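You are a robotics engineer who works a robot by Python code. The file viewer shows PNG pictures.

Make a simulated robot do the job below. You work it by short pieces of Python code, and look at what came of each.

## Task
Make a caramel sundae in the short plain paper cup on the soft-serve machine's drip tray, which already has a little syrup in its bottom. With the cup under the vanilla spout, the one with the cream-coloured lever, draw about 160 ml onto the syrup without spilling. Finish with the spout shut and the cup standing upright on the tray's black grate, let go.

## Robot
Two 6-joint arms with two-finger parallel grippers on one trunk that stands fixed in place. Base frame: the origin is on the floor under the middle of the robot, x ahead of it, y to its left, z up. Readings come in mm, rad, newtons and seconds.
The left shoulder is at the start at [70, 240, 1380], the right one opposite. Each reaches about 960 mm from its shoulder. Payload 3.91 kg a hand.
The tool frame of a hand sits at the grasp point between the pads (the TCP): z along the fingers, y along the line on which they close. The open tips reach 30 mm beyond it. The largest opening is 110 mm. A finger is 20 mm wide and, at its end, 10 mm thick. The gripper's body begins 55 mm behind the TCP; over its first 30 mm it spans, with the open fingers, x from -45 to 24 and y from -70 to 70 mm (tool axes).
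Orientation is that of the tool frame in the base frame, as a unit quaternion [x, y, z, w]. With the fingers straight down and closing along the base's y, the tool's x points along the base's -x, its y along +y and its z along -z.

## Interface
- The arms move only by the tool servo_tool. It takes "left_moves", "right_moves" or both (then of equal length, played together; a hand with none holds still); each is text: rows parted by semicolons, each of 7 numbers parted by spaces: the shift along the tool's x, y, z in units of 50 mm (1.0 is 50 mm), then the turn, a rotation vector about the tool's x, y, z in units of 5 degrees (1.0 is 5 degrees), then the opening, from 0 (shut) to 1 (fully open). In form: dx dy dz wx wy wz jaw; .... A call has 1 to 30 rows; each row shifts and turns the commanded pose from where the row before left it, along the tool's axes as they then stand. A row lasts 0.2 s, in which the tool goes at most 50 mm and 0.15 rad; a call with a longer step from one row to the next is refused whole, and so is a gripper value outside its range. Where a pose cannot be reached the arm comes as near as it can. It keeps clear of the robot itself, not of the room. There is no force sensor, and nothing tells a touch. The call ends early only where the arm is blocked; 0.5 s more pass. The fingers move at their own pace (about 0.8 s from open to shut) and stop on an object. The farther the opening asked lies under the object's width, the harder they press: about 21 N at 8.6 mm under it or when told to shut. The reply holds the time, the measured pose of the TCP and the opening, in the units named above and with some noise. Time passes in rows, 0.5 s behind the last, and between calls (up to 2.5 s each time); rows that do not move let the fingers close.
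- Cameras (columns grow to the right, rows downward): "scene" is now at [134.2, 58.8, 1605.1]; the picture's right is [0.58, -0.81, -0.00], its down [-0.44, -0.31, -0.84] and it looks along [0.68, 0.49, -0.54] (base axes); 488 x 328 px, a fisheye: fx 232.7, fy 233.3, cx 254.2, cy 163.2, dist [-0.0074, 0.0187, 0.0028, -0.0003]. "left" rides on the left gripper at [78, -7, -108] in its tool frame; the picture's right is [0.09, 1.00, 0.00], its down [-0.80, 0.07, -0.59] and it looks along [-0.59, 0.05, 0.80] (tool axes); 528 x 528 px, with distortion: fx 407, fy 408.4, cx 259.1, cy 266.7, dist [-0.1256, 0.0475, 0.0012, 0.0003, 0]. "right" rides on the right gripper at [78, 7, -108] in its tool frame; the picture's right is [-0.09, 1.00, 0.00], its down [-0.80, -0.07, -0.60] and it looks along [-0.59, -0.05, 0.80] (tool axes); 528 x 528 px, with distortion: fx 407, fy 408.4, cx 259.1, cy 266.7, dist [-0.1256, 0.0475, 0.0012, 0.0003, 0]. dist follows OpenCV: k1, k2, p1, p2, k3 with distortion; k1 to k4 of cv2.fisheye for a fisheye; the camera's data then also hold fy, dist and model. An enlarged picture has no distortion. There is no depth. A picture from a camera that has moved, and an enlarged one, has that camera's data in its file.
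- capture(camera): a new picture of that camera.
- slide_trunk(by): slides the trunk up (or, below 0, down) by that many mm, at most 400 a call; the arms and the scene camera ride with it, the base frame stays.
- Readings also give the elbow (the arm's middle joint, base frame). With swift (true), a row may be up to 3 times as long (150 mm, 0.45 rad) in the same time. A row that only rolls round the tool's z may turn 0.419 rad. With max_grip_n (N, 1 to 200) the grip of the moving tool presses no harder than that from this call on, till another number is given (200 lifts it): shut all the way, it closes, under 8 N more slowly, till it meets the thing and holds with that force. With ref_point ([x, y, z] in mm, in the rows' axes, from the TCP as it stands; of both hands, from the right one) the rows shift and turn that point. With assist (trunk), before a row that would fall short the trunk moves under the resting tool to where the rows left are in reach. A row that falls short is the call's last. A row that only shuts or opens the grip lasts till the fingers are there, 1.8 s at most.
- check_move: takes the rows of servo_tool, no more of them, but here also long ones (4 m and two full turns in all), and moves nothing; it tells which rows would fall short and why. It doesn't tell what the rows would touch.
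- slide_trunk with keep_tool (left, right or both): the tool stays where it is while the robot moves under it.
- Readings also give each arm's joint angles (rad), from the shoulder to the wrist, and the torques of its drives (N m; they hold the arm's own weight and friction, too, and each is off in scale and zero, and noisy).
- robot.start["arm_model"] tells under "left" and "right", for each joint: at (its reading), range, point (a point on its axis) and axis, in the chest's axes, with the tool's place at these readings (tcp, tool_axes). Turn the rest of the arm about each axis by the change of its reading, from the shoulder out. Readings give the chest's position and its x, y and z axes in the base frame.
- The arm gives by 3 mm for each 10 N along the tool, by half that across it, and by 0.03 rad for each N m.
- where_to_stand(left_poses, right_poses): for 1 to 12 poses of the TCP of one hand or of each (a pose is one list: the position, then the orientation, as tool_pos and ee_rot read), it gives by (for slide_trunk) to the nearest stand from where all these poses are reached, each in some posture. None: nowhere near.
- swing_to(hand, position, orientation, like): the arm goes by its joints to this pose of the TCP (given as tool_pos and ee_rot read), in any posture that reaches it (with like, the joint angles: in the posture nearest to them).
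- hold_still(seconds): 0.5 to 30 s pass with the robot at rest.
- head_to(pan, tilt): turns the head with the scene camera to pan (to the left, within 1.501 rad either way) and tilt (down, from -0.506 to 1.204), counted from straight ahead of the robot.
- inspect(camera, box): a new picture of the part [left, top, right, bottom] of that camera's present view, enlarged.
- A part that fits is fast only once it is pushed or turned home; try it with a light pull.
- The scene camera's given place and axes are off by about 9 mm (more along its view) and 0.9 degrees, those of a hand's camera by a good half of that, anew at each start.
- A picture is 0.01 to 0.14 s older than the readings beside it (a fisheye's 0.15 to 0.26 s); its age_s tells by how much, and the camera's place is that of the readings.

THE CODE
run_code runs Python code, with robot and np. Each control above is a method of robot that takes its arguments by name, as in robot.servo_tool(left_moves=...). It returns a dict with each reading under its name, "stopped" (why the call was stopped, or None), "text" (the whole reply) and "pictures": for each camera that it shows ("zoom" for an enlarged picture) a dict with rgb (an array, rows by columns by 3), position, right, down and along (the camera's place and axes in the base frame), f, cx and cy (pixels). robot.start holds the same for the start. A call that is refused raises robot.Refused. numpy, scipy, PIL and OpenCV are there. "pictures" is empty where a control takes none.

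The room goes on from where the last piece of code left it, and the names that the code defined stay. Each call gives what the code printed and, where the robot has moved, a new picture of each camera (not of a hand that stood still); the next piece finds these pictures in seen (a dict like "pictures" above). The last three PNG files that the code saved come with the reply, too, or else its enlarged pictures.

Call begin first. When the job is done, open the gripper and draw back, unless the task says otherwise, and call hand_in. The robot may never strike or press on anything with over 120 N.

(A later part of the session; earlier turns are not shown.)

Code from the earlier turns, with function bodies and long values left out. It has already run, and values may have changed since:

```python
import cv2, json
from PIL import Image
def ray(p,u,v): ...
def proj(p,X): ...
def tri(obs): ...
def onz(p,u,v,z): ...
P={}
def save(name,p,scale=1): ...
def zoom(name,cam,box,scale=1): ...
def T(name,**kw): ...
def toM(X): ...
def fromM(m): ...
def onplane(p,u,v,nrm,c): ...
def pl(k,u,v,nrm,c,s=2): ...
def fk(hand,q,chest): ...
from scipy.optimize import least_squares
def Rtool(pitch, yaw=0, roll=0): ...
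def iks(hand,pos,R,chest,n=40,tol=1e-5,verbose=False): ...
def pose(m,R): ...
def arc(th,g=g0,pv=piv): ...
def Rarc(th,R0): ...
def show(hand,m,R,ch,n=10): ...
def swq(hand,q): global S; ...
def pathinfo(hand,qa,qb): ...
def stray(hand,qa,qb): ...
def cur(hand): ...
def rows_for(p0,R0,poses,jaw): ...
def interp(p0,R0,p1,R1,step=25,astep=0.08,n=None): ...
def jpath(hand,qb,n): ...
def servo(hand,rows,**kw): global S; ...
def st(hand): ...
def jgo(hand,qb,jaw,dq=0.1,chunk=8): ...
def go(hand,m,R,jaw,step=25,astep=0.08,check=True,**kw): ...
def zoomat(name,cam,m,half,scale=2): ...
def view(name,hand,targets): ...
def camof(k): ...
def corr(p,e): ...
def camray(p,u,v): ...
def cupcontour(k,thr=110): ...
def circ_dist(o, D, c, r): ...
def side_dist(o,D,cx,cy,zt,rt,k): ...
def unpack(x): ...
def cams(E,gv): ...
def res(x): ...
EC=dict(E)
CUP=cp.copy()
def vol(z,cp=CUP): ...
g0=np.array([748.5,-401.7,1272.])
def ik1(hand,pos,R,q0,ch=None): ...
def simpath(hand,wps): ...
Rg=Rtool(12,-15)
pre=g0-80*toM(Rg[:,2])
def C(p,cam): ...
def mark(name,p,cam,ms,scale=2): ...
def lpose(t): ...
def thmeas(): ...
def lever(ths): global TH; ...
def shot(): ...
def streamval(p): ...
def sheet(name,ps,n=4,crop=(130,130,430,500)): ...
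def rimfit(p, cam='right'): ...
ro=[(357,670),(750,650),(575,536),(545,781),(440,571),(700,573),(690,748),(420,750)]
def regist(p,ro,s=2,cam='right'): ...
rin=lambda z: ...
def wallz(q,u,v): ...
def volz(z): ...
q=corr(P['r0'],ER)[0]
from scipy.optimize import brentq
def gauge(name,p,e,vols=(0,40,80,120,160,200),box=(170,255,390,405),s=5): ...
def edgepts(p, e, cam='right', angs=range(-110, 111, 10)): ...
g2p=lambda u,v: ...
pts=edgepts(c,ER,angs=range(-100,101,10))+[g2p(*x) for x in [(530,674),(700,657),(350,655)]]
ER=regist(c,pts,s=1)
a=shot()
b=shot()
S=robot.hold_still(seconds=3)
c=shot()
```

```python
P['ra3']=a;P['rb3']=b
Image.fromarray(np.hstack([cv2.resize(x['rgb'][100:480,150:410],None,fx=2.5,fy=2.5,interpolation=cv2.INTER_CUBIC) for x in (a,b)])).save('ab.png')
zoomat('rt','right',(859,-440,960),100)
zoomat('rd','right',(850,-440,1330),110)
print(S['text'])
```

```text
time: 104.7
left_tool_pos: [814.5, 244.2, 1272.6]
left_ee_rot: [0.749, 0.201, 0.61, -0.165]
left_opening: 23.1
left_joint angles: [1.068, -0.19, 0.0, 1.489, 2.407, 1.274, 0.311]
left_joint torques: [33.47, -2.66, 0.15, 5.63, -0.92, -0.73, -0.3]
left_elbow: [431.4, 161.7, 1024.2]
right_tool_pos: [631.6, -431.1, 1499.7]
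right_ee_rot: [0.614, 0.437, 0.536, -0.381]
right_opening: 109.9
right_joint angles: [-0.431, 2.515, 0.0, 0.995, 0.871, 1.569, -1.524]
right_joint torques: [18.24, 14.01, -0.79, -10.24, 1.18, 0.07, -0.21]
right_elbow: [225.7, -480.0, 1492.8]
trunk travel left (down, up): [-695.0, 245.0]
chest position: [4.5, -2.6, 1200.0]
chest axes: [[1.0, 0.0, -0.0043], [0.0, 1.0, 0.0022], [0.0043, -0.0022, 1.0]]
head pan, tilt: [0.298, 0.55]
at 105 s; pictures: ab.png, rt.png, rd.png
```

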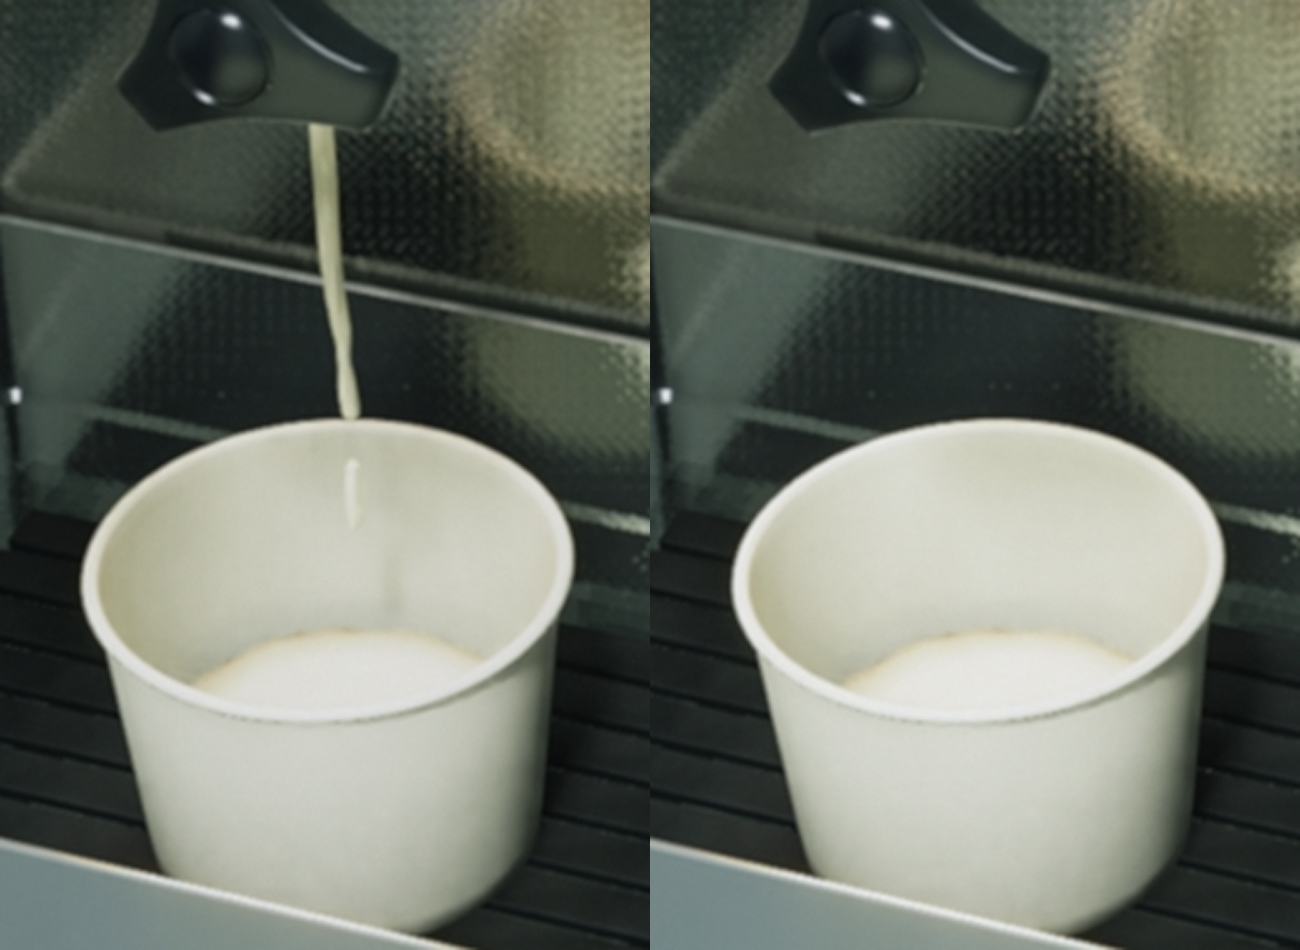

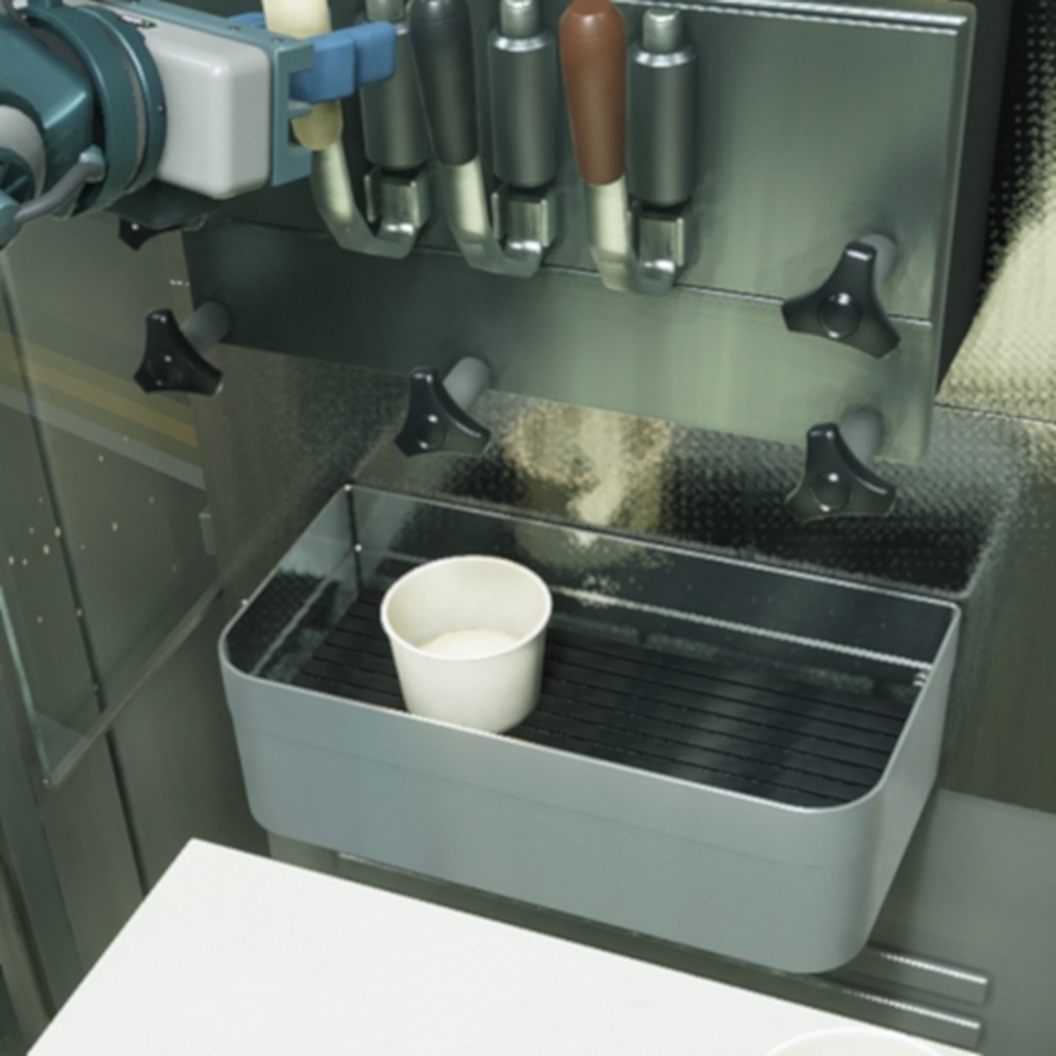

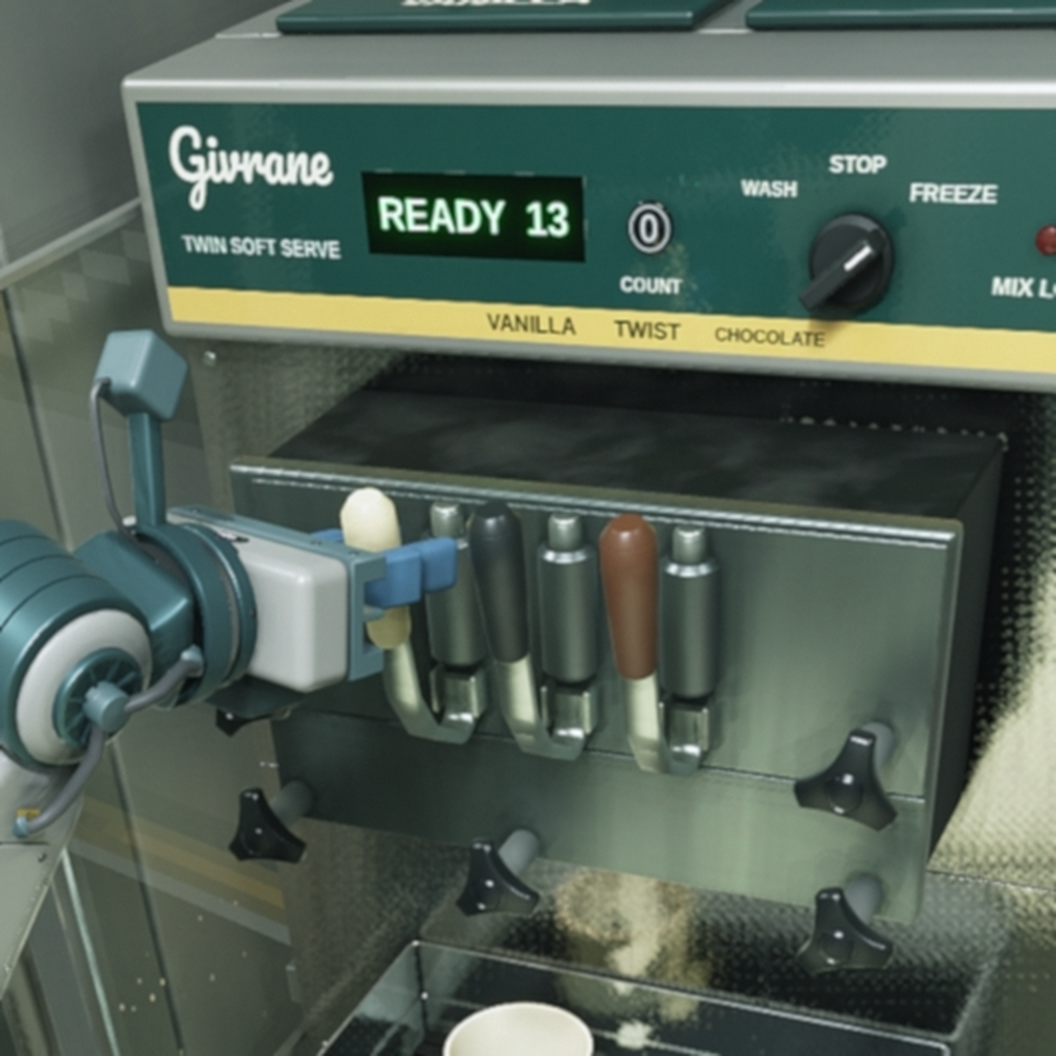

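```python
servo('left',['0 0 0 0 0 0 0.42']);st('left')
go('left',pre,Rg,0.42,step=15)
if go('left',(665,-310,1250),Rtool(25,-25),1.0):
    zoomat('v5_cup','left',(859,-399,905),55)
d=shot();gauge('g',d,ER,vols=(40,60,80,100,120,140,160))
```

```text
t 105.8 left m [ 748.  -401.5 1273.4] q [1.068, -0.188, 0.0, 1.489, 2.409, 1.276, 0.307] open 46.0 chest 1200.6 elbow [434.1, 163.6, 1022.2]
t 107.5 left m [ 673.7 -381.3 1288.5] q [1.012, -0.328, 0.0, 1.696, 2.302, 1.372, 0.19] open 46.0 chest 1200.6 elbow [410.9, 108.6, 1011.5]
   err [ 0.8  0.2 -0.1] 0.39
t 108.8 left m [ 664.3 -310.5 1249.8] q [0.97, -0.155, 0.0, 1.925, 2.665, 1.752, 0.031] open 110.1 chest 1200.6 elbow [413.4, 175.0, 987.0]
   err [-0.7 -0.5 -0.2] 0.32
at 109 s; pictures: scene, left, v5_cup.png, g.png
```

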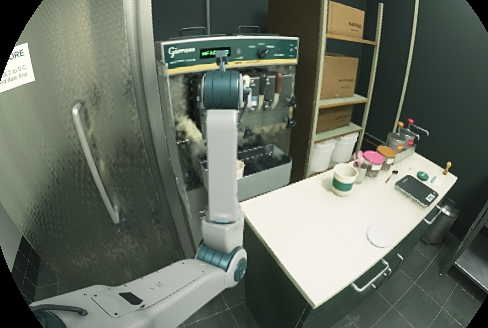

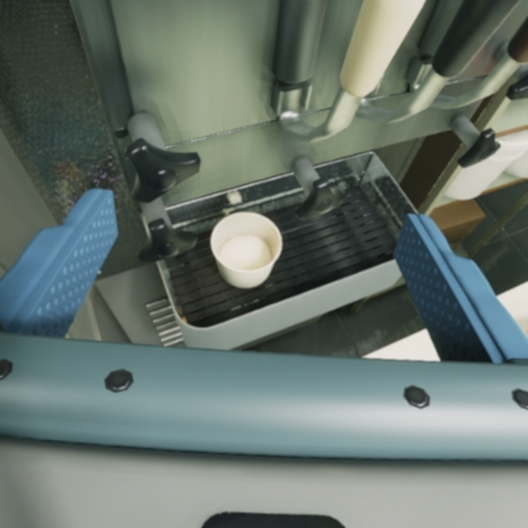

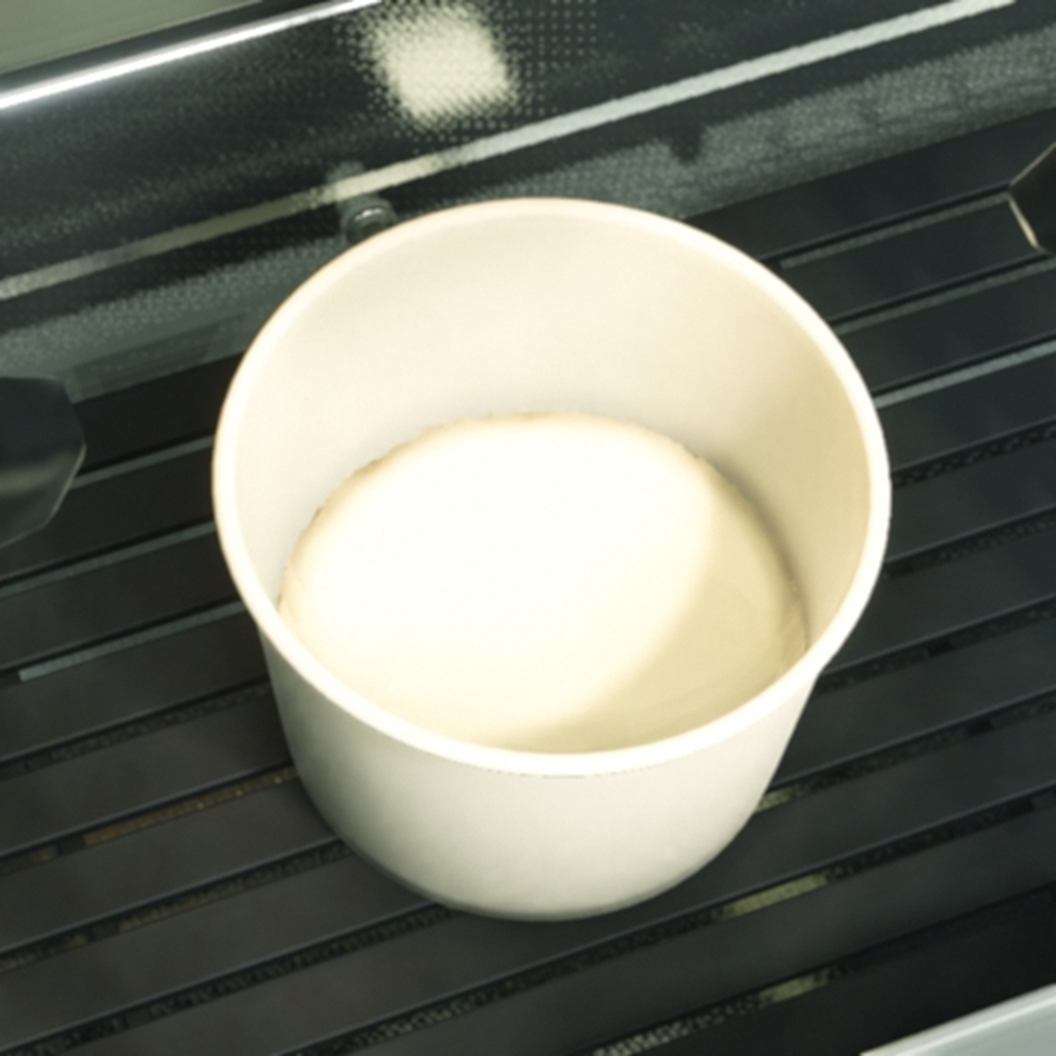

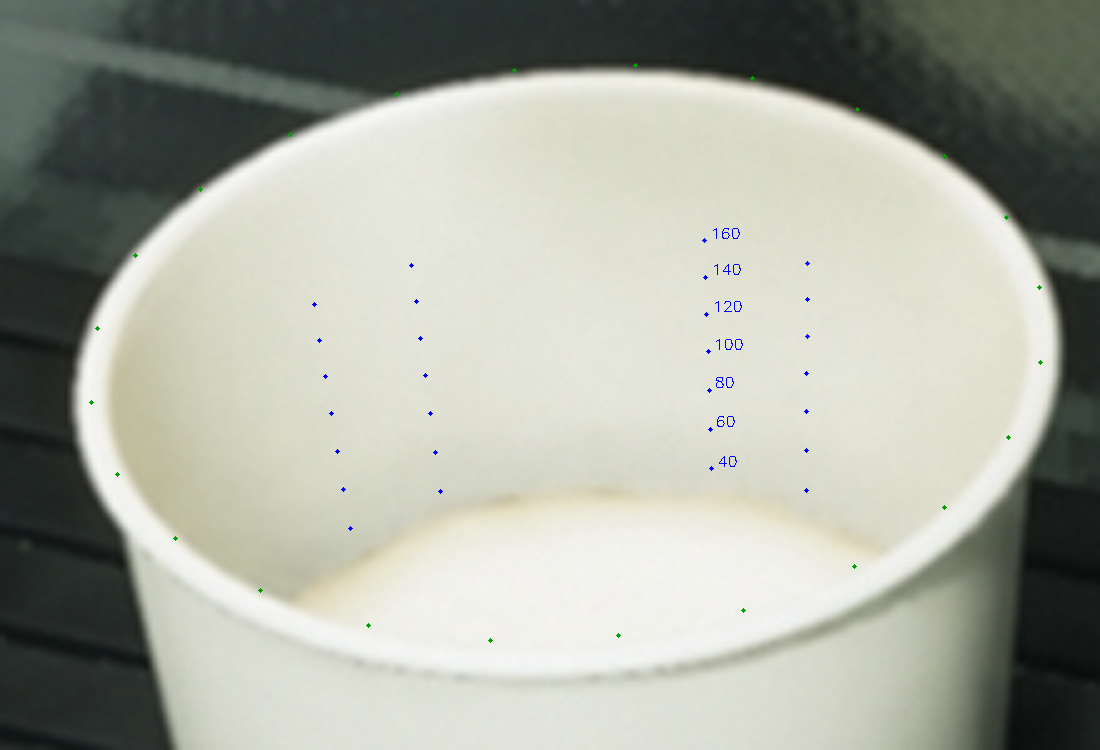

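```python
def autoreg(p,e0=None,cam='right',quiet=True):
    e=ER if e0 is None else e0
    for it in range(2):
        pts=edgepts(p,e,cam,angs=[a for a in range(-100,101,5)])
        D=np.array([camray(p,u,v) for u,v in pts]);eb=e.copy()
        def f(x):
            q,_=corr(p,eb+np.array([0,0,0,x[0],x[1],0]));B=np.stack([q['right'],q['down'],q['along']],1)
            return circ_dist(q['position'],D@B.T,CUP[:3],CUP[3])-CUP[4]
        s_=least_squares(f,np.zeros(2),x_scale=[.001,.001],loss='soft_l1',f_scale=0.2);e=eb+np.array([0,0,0,*s_.x,0])
    return e
from scipy.ndimage import map_coordinates,gaussian_filter1d
ZS=np.arange(928,872,-0.1)
def unwrap(p,e=None,amax=60):
    e=autoreg(p) if e is None else e
    q=corr(p,e)[0];a0=np.arctan2(*(CUP[:2]-q['position'][:2])[::-1]);A=a0-np.radians(np.linspace(-amax,amax,241))
    AA,ZZ=np.meshgrid(A,ZS);uv=proj(q,np.stack([CUP[0]+rin(ZZ)*np.cos(AA),CUP[1]+rin(ZZ)*np.sin(AA),ZZ],-1).reshape(-1,3)).reshape(len(ZS),-1,2).astype(np.float32)
    return cv2.remap(p['rgb'],uv[...,0],uv[...,1],cv2.INTER_CUBIC)
def wallsheet(name,ps,es=None):
    ims=[]
    for i,p in enumerate(ps):
        u=unwrap(p,None if es is None else es[i]).astype(np.float32);m=np.median(u[150:300].reshape(-1,3),0);u=np.clip((u-m)*3+140,0,255).astype(np.uint8).copy()
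        for v in range(0,221,20):
            y=int(round((928-brentq(lambda z: vol(z)-v,870,935))/0.1));cv2.line(u,(0,y),(14,y),(0,0,255),1);cv2.line(u,(115,y),(125,y),(0,0,255),1);cv2.putText(u,str(v),(16,y+4),0,0.4,(0,0,255),1)
        ims.append(u)
    Image.fromarray(np.hstack(ims)).save(name+'.png')
servo('left',['0 0 0 0 0 0 0.42'])
go('left',pre,Rg,0.42);go('left',g0+np.array([0,-1,0]),Rg,0.42,step=12)
servo('left',['0 0 0 0 0 0 0']);st('left')
GP,GR=cur('left');gm=toM(GP);TH=0.
film=[shot()]
try:
    lever([6,12])
    for i in range(6): film.append(shot())
finally:
    lever([6,0])
for i in range(3): film.append(shot())
S=robot.hold_still(seconds=2);film.append(shot());P['rc4']=film[-1]
sheet('log',film,4);wallsheet('w',[P['rref'],P['rc2'],P['rc3'],film[0],film[-1]])
```

```text
t 111.4 left m [ 672.8 -382.  1289.9] q [1.016, -0.333, 0.0, 1.695, 2.295, 1.375, 0.18] open 46.0 chest 1200.9 elbow [408.9, 104.0, 1011.3]
   err [-0.1 -0.6  1.3] 0.38
t 113.4 left m [ 749.3 -400.9 1271.5] q [1.068, -0.185, 0.0, 1.487, 2.417, 1.279, 0.311] open 46.0 chest 1200.9 elbow [434.0, 162.2, 1022.5]
   err [ 0.8  1.8 -0.5] 0.23
t 114.6 left m [ 747.9 -403.1 1271.4] q [1.07, -0.185, 0.0, 1.485, 2.419, 1.281, 0.311] open 22.9 chest 1199.9 elbow [434.1, 165.4, 1024.9]
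  t 115.6 cmd 12 meas (11.1, 0.9) open 22.9 tq [26.03, -4.07, -0.08, 4.53, -0.4, 0.15, -0.05]
  t 117.6 cmd 0 meas (-0.3, -0.1) open 22.9 tq [32.57, -2.7, 0.31, 5.06, -0.59, -0.46, -0.11]
at 120 s; pictures: scene, left, log.png, w.png
```

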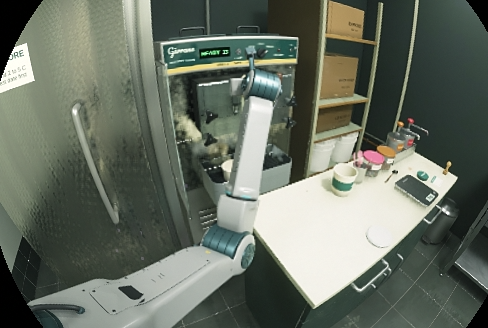

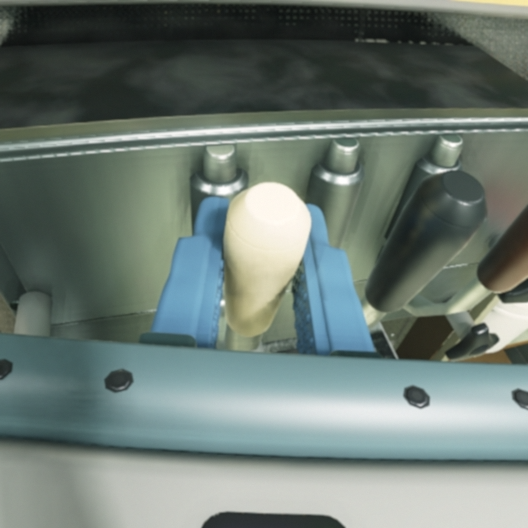

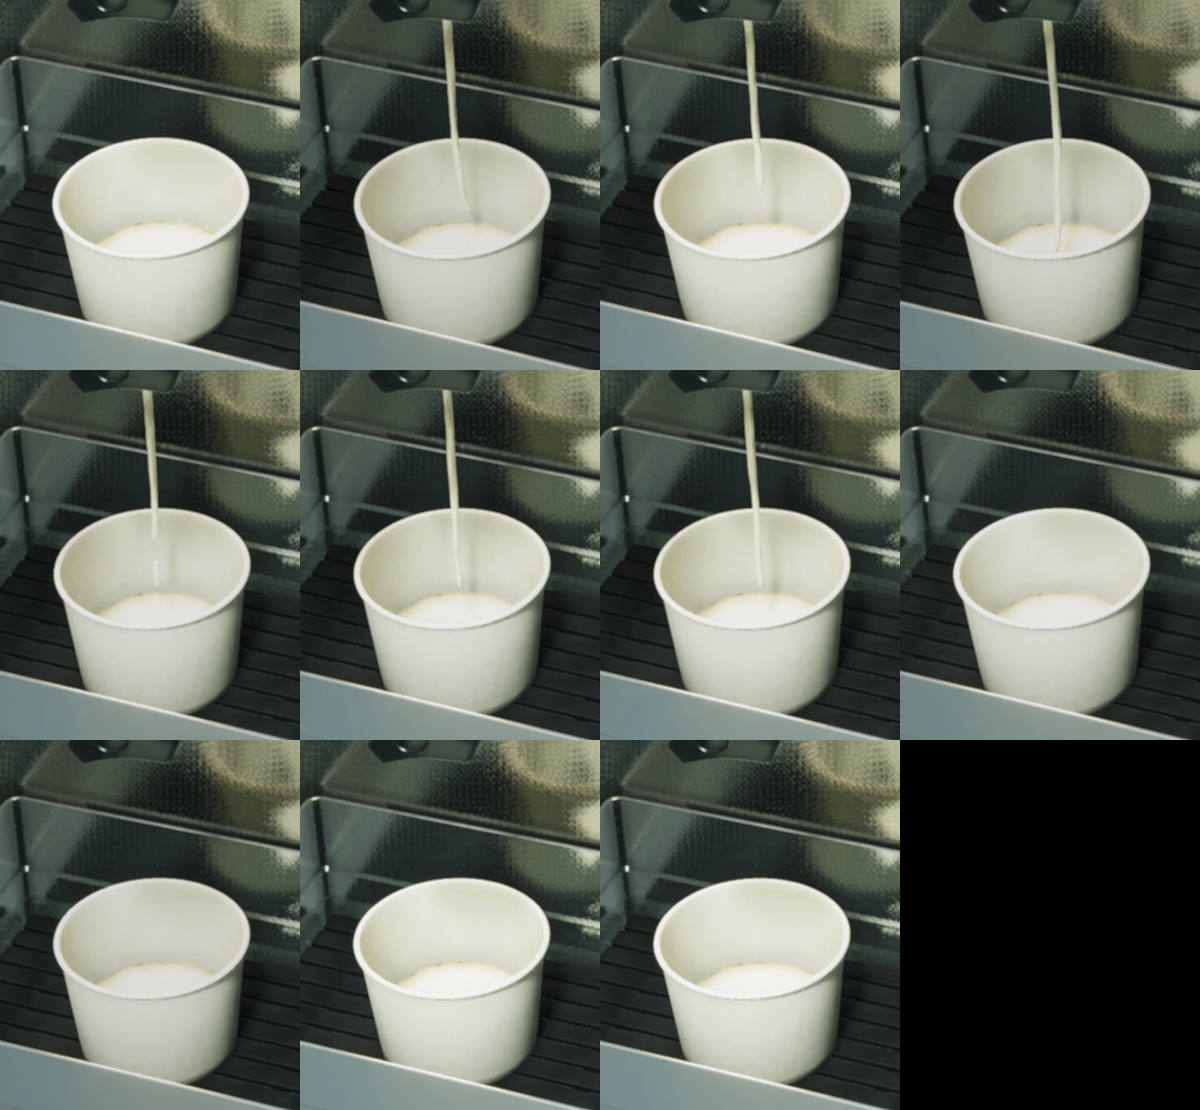

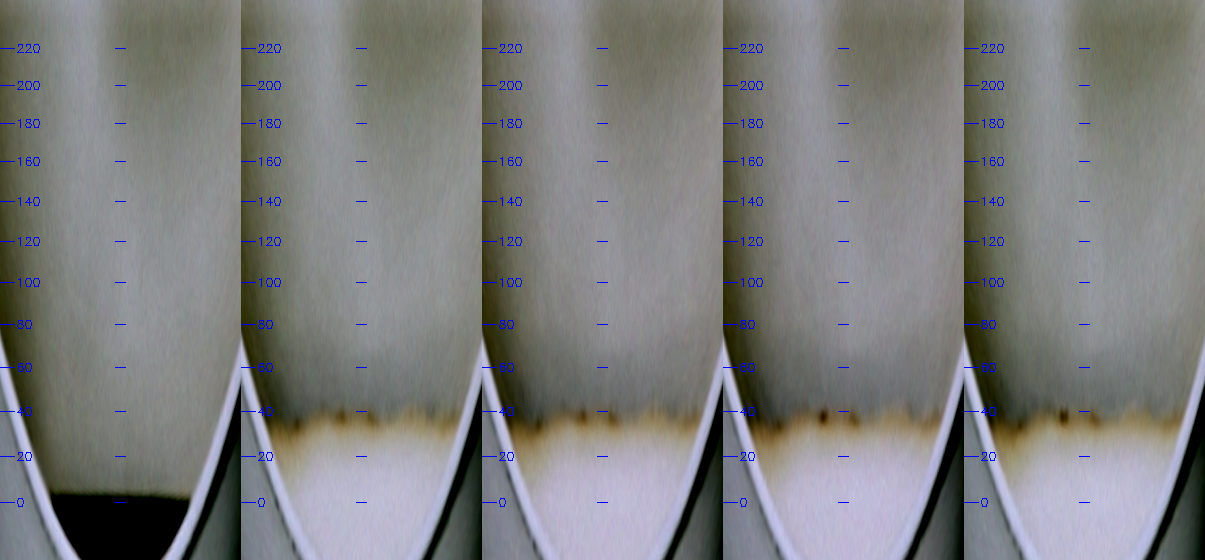

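```python
def enh(p,box=(215,225,345,400),s=3):
    im=p['rgb'][box[1]:box[3],box[0]:box[2]].astype(np.float32);m=np.median(im[60:120].reshape(-1,3),0)
    return cv2.resize(np.clip((im-m)*3+130,0,255).astype(np.uint8),None,fx=s,fy=s,interpolation=cv2.INTER_CUBIC)
ims=[enh(p) for p in film[:8]]
Image.fromarray(np.vstack([np.hstack(ims[:4]),np.hstack(ims[4:])])).save('e.png')
```

```text
at 120 s; pictures: e.png
```

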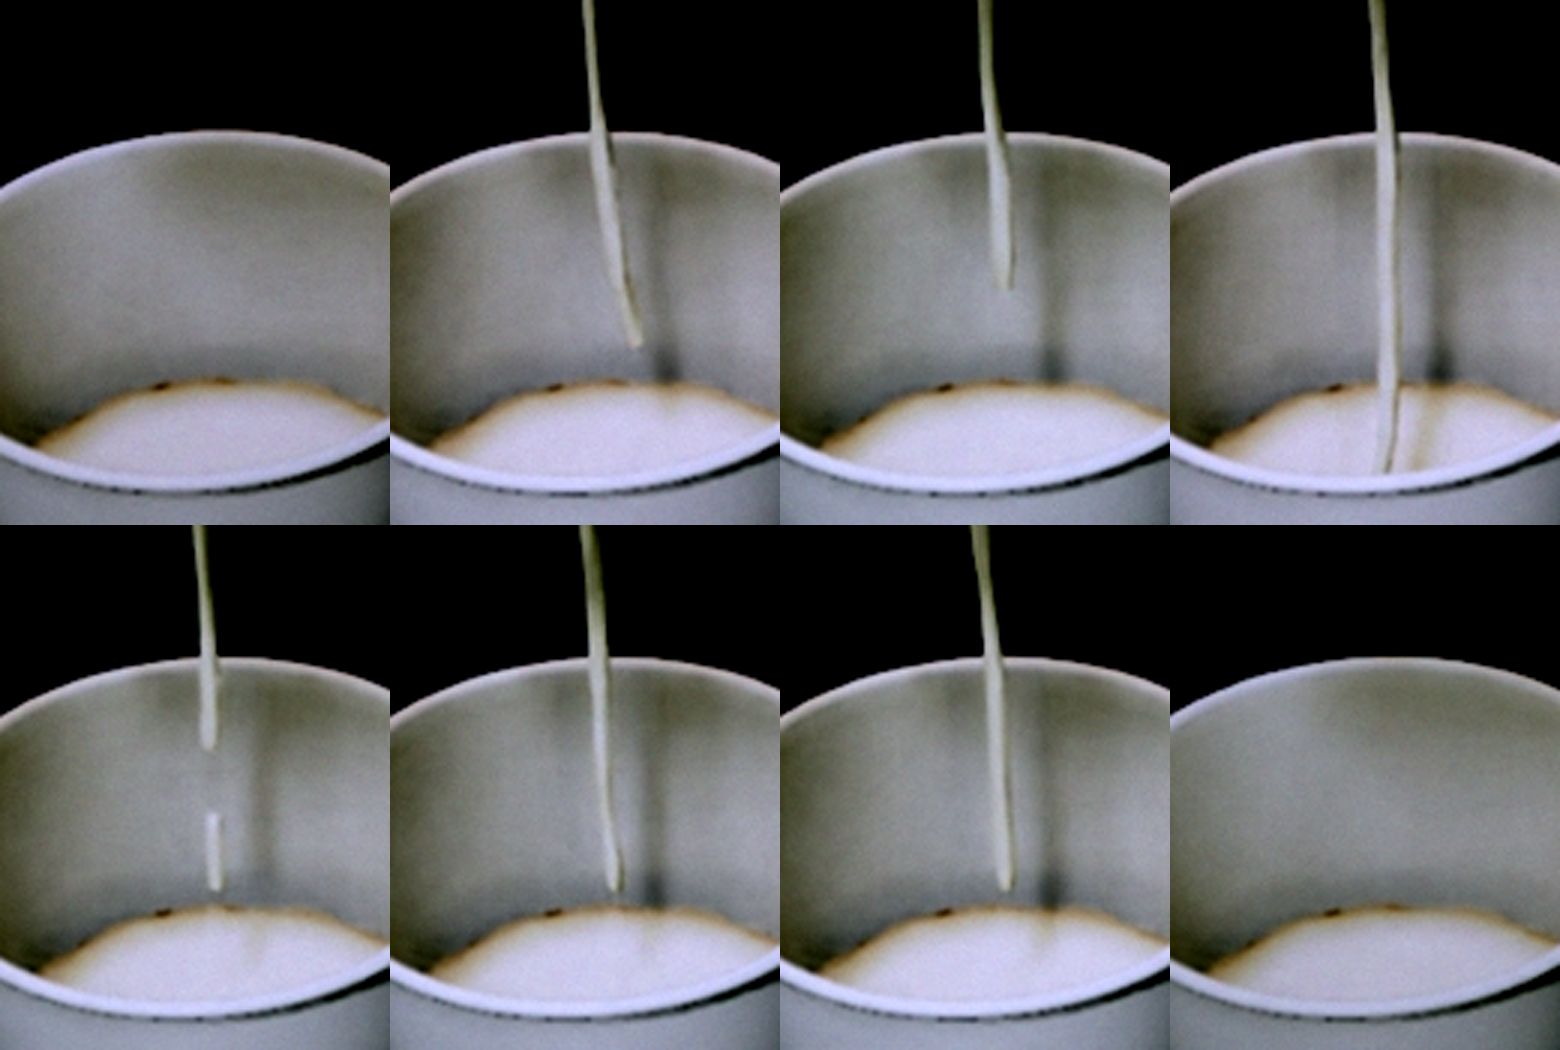

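```python
w=[]
for s in [5,10,20,30]:
    S=robot.hold_still(seconds=s);w.append(shot())
sheet('log',w,4);wallsheet('w',w)
```

```text
at 185 s; pictures: scene, log.png, w.png
```

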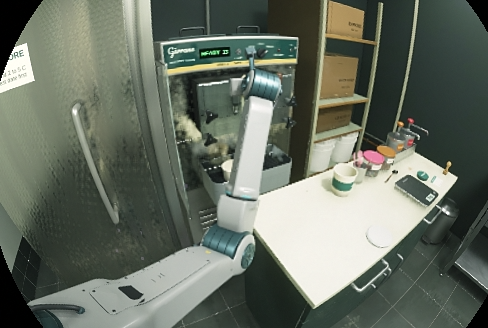

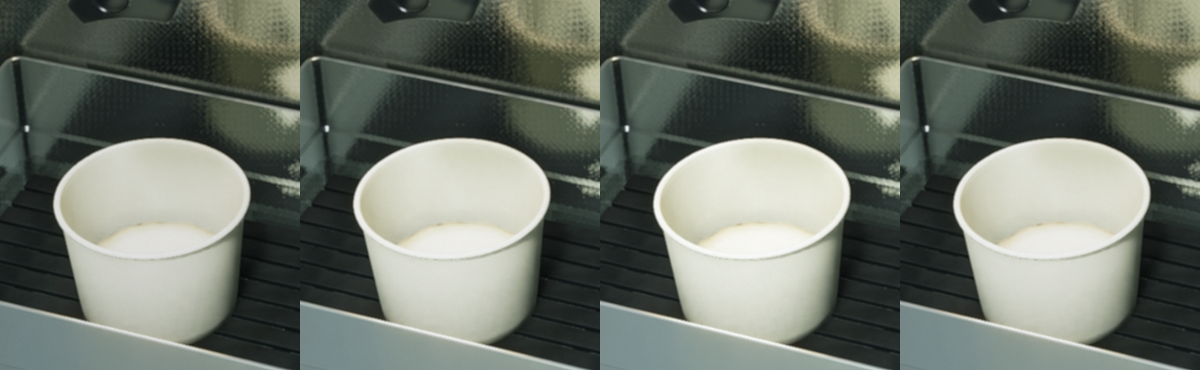

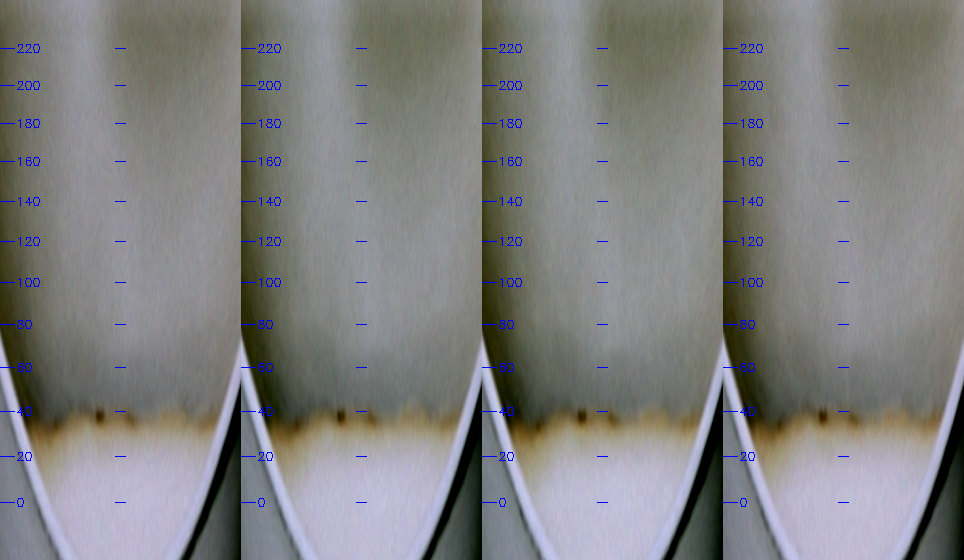

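```python
q=C(P['v2'],'left')
print('tray front',[toM(onz(q,u/2,v/2,931)).round(1) for u,v in [(430,592),(600,519),(790,430)]])
print('table edge',[toM(onz(q,u/2,v/2,900)).round(1) for u,v in [(575,706),(812,581)]])
servo('left',['0 0 0 0 0 0 0.42']);go('left',pre,Rg,0.42,step=15)
go('left',(665,-320,1240),Rtool(15,-22),0.0)
S=robot.slide_trunk(by=80,keep_tool='left');st('left')
Rn=Rtool(25,-18);hN=np.array([np.cos(np.radians(18)),-np.sin(np.radians(18)),0]);zN=toM(Rn[:,2])
cm=toM(CUP[:3]);touch=cm-44.8*hN-30*zN;print('touch',touch)
simpath('left',[((690,-330,1100),Rtool(15,-20)),(touch-50*zN,Rn),(touch+5*hN,Rn)])
```

```text
tray front [array([ 768.1, -313.4,  931. ]), array([ 765.6, -426.6,  931. ]), array([ 767. , -575.5,  931. ])]
table edge [array([ 675.8, -364.2,  900. ]), array([ 676.1, -544.1,  900. ])]
t 187.1 left m [ 671.8 -380.9 1287.8] q [1.012, -0.332, 0.0, 1.698, 2.304, 1.381, 0.182] open 45.7 chest 1200.9 elbow [411.2, 107.4, 1011.1]
   err [-1.1  0.5 -0.8] 0.25
t 189.2 left m [ 667.2 -321.  1242.3] q [0.873, -0.222, 0.0, 1.944, 2.552, 1.492, 0.061] open 0.0 chest 1201.5 elbow [388.4, 150.4, 961.3]
   err [ 2.2 -1.   2.3] 0.4
t 191.1 left m [ 666.4 -320.6 1240.7] q [0.691, -0.232, 0.0, 1.972, 2.55, 1.346, 0.11] open 0.0 chest 1278.1 elbow [340.2, 147.1, 982.4]
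touch [ 790.576 -377.228  941.933]
   [ 690 -330 1100] [ 0.46 -0.18  0.    1.83  2.5   1.04  0.33] 2e-30 elbow [308. -75. 928.]
   [ 747. -363.  963.] [ 0.51 -0.09  0.    1.43  2.5   0.93  0.57] 7e-30 elbow [346. -63. 933.]
   [ 795. -379.  942.] [ 0.61 -0.04  0.    1.2   2.5   0.83  0.66] 2e-30 elbow [385. -71. 955.]
at 191 s; pictures: scene, right, left
```

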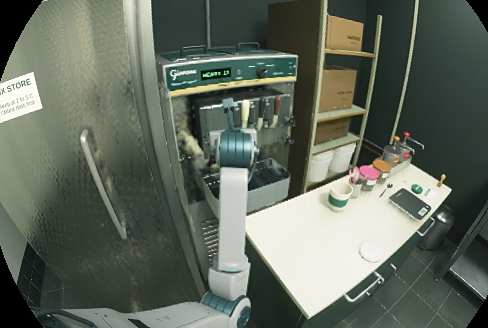

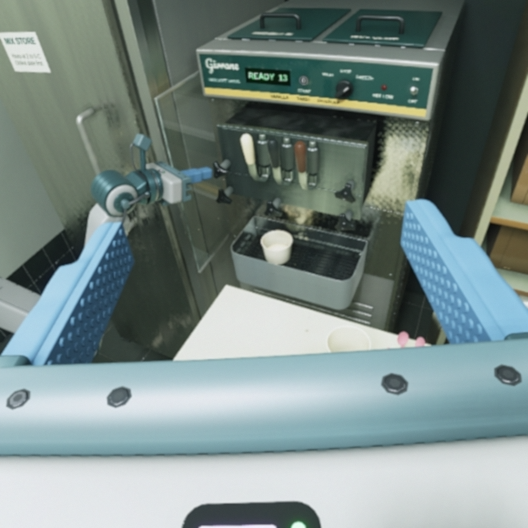

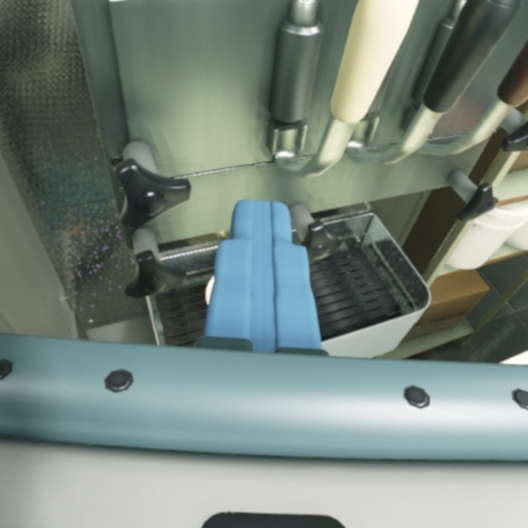

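```python
touch[2]=944
if go('left',(690,-335,1100),Rtool(15,-20),0.0) and go('left',touch-50*zN+np.array([0,0,10]),Rn,0.0,step=20): go('left',touch-20*hN,Rn,0.0,step=8)
zoomat('rn','right',(780,-390,960),80)
```

```text
t 193.6 left m [ 687.4 -335.5 1101.6] q [0.473, -0.199, 0.0, 1.824, 2.491, 1.04, 0.323] open 0.0 chest 1278.1 elbow [269.5, 157.1, 927.5]
   err [-2.6 -0.5  1.6] 0.16
t 195.7 left m [ 746.8 -364.7  973. ] q [0.522, -0.098, 0.0, 1.447, 2.503, 0.956, 0.552] open 0.0 chest 1278.1 elbow [290.7, 200.5, 933.9]
   err [-0.6 -1.5 -2.1] 0.54
t 197.3 left m [ 773.6 -368.9  943.9] q [0.552, -0.058, 0.0, 1.321, 2.519, 0.873, 0.616] open 0.0 chest 1278.1 elbow [299.4, 216.8, 940.5]
   err [ 2.1  2.1 -0.1] 0.52
at 197 s; pictures: scene, left, rn.png
```

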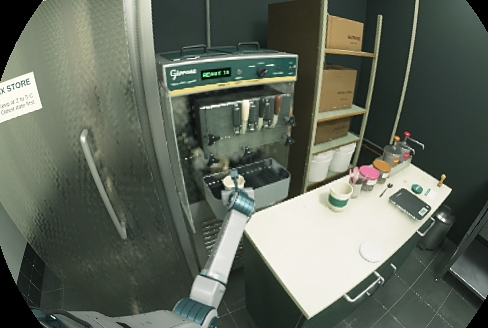

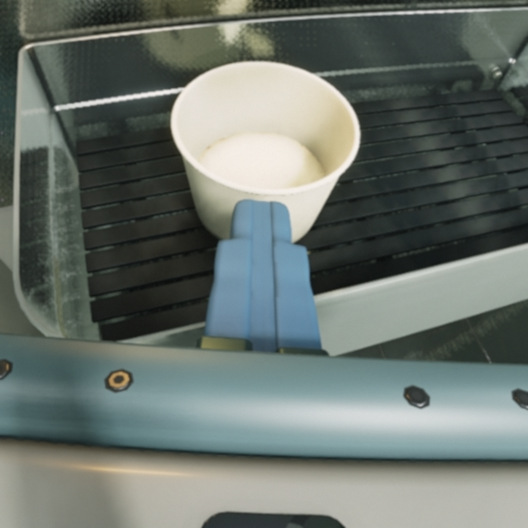

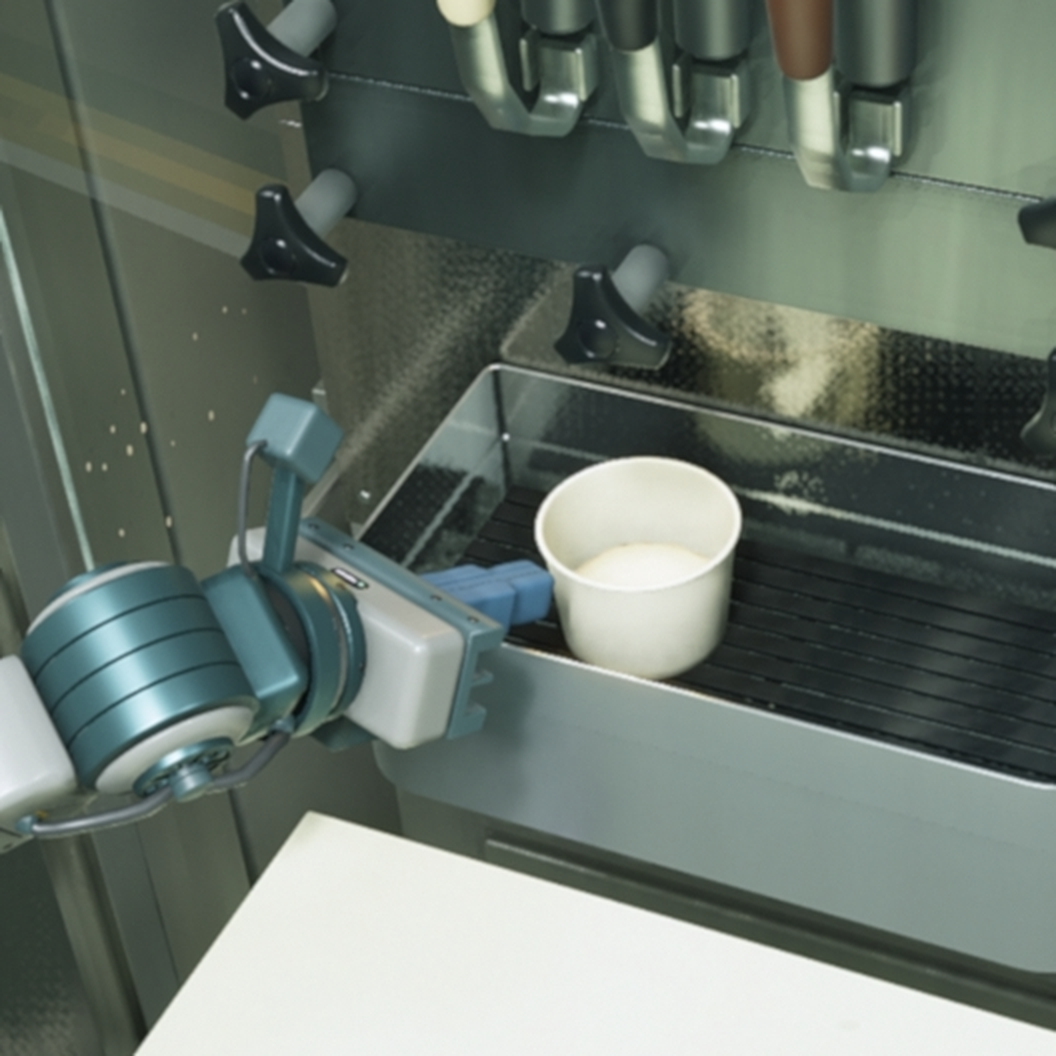

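```python
zoom('n0','left',[150,30,380,260],2)
go('left',touch-5*hN,Rn,0.0,step=6)
go('left',touch+4*hN,Rn,0.0,step=4)
zoom('n1','left',[150,30,380,260],2)
go('left',touch-20*hN,Rn,0.0,step=10)
S=robot.hold_still(seconds=1.5)
zoom('n2','left',[150,30,380,260],2)
```

```text
t 198.2 left m [ 784.7 -377.   945.3] q [0.586, -0.051, 0.0, 1.265, 2.51, 0.855, 0.628] open 0.0 chest 1278.1 elbow [314.3, 219.7, 948.0]
   err [-1.1 -1.3  1.3] 0.35
t 199.3 left m [ 794.4 -377.5  944.4] q [0.609, -0.04, 0.0, 1.223, 2.506, 0.843, 0.653] open 0.0 chest 1278.1 elbow [317.2, 224.7, 953.2]
   err [0.1 0.9 0.4] 0.31
t 200.4 left m [ 771.7 -371.9  944.7] q [0.555, -0.066, 0.0, 1.307, 2.484, 0.866, 0.634] open 0.0 chest 1278.1 elbow [299.5, 213.1, 942.3]
   err [ 0.2 -0.9  0.7] 0.47
at 202 s; pictures: scene, n0.png, n1.png, n2.png
```

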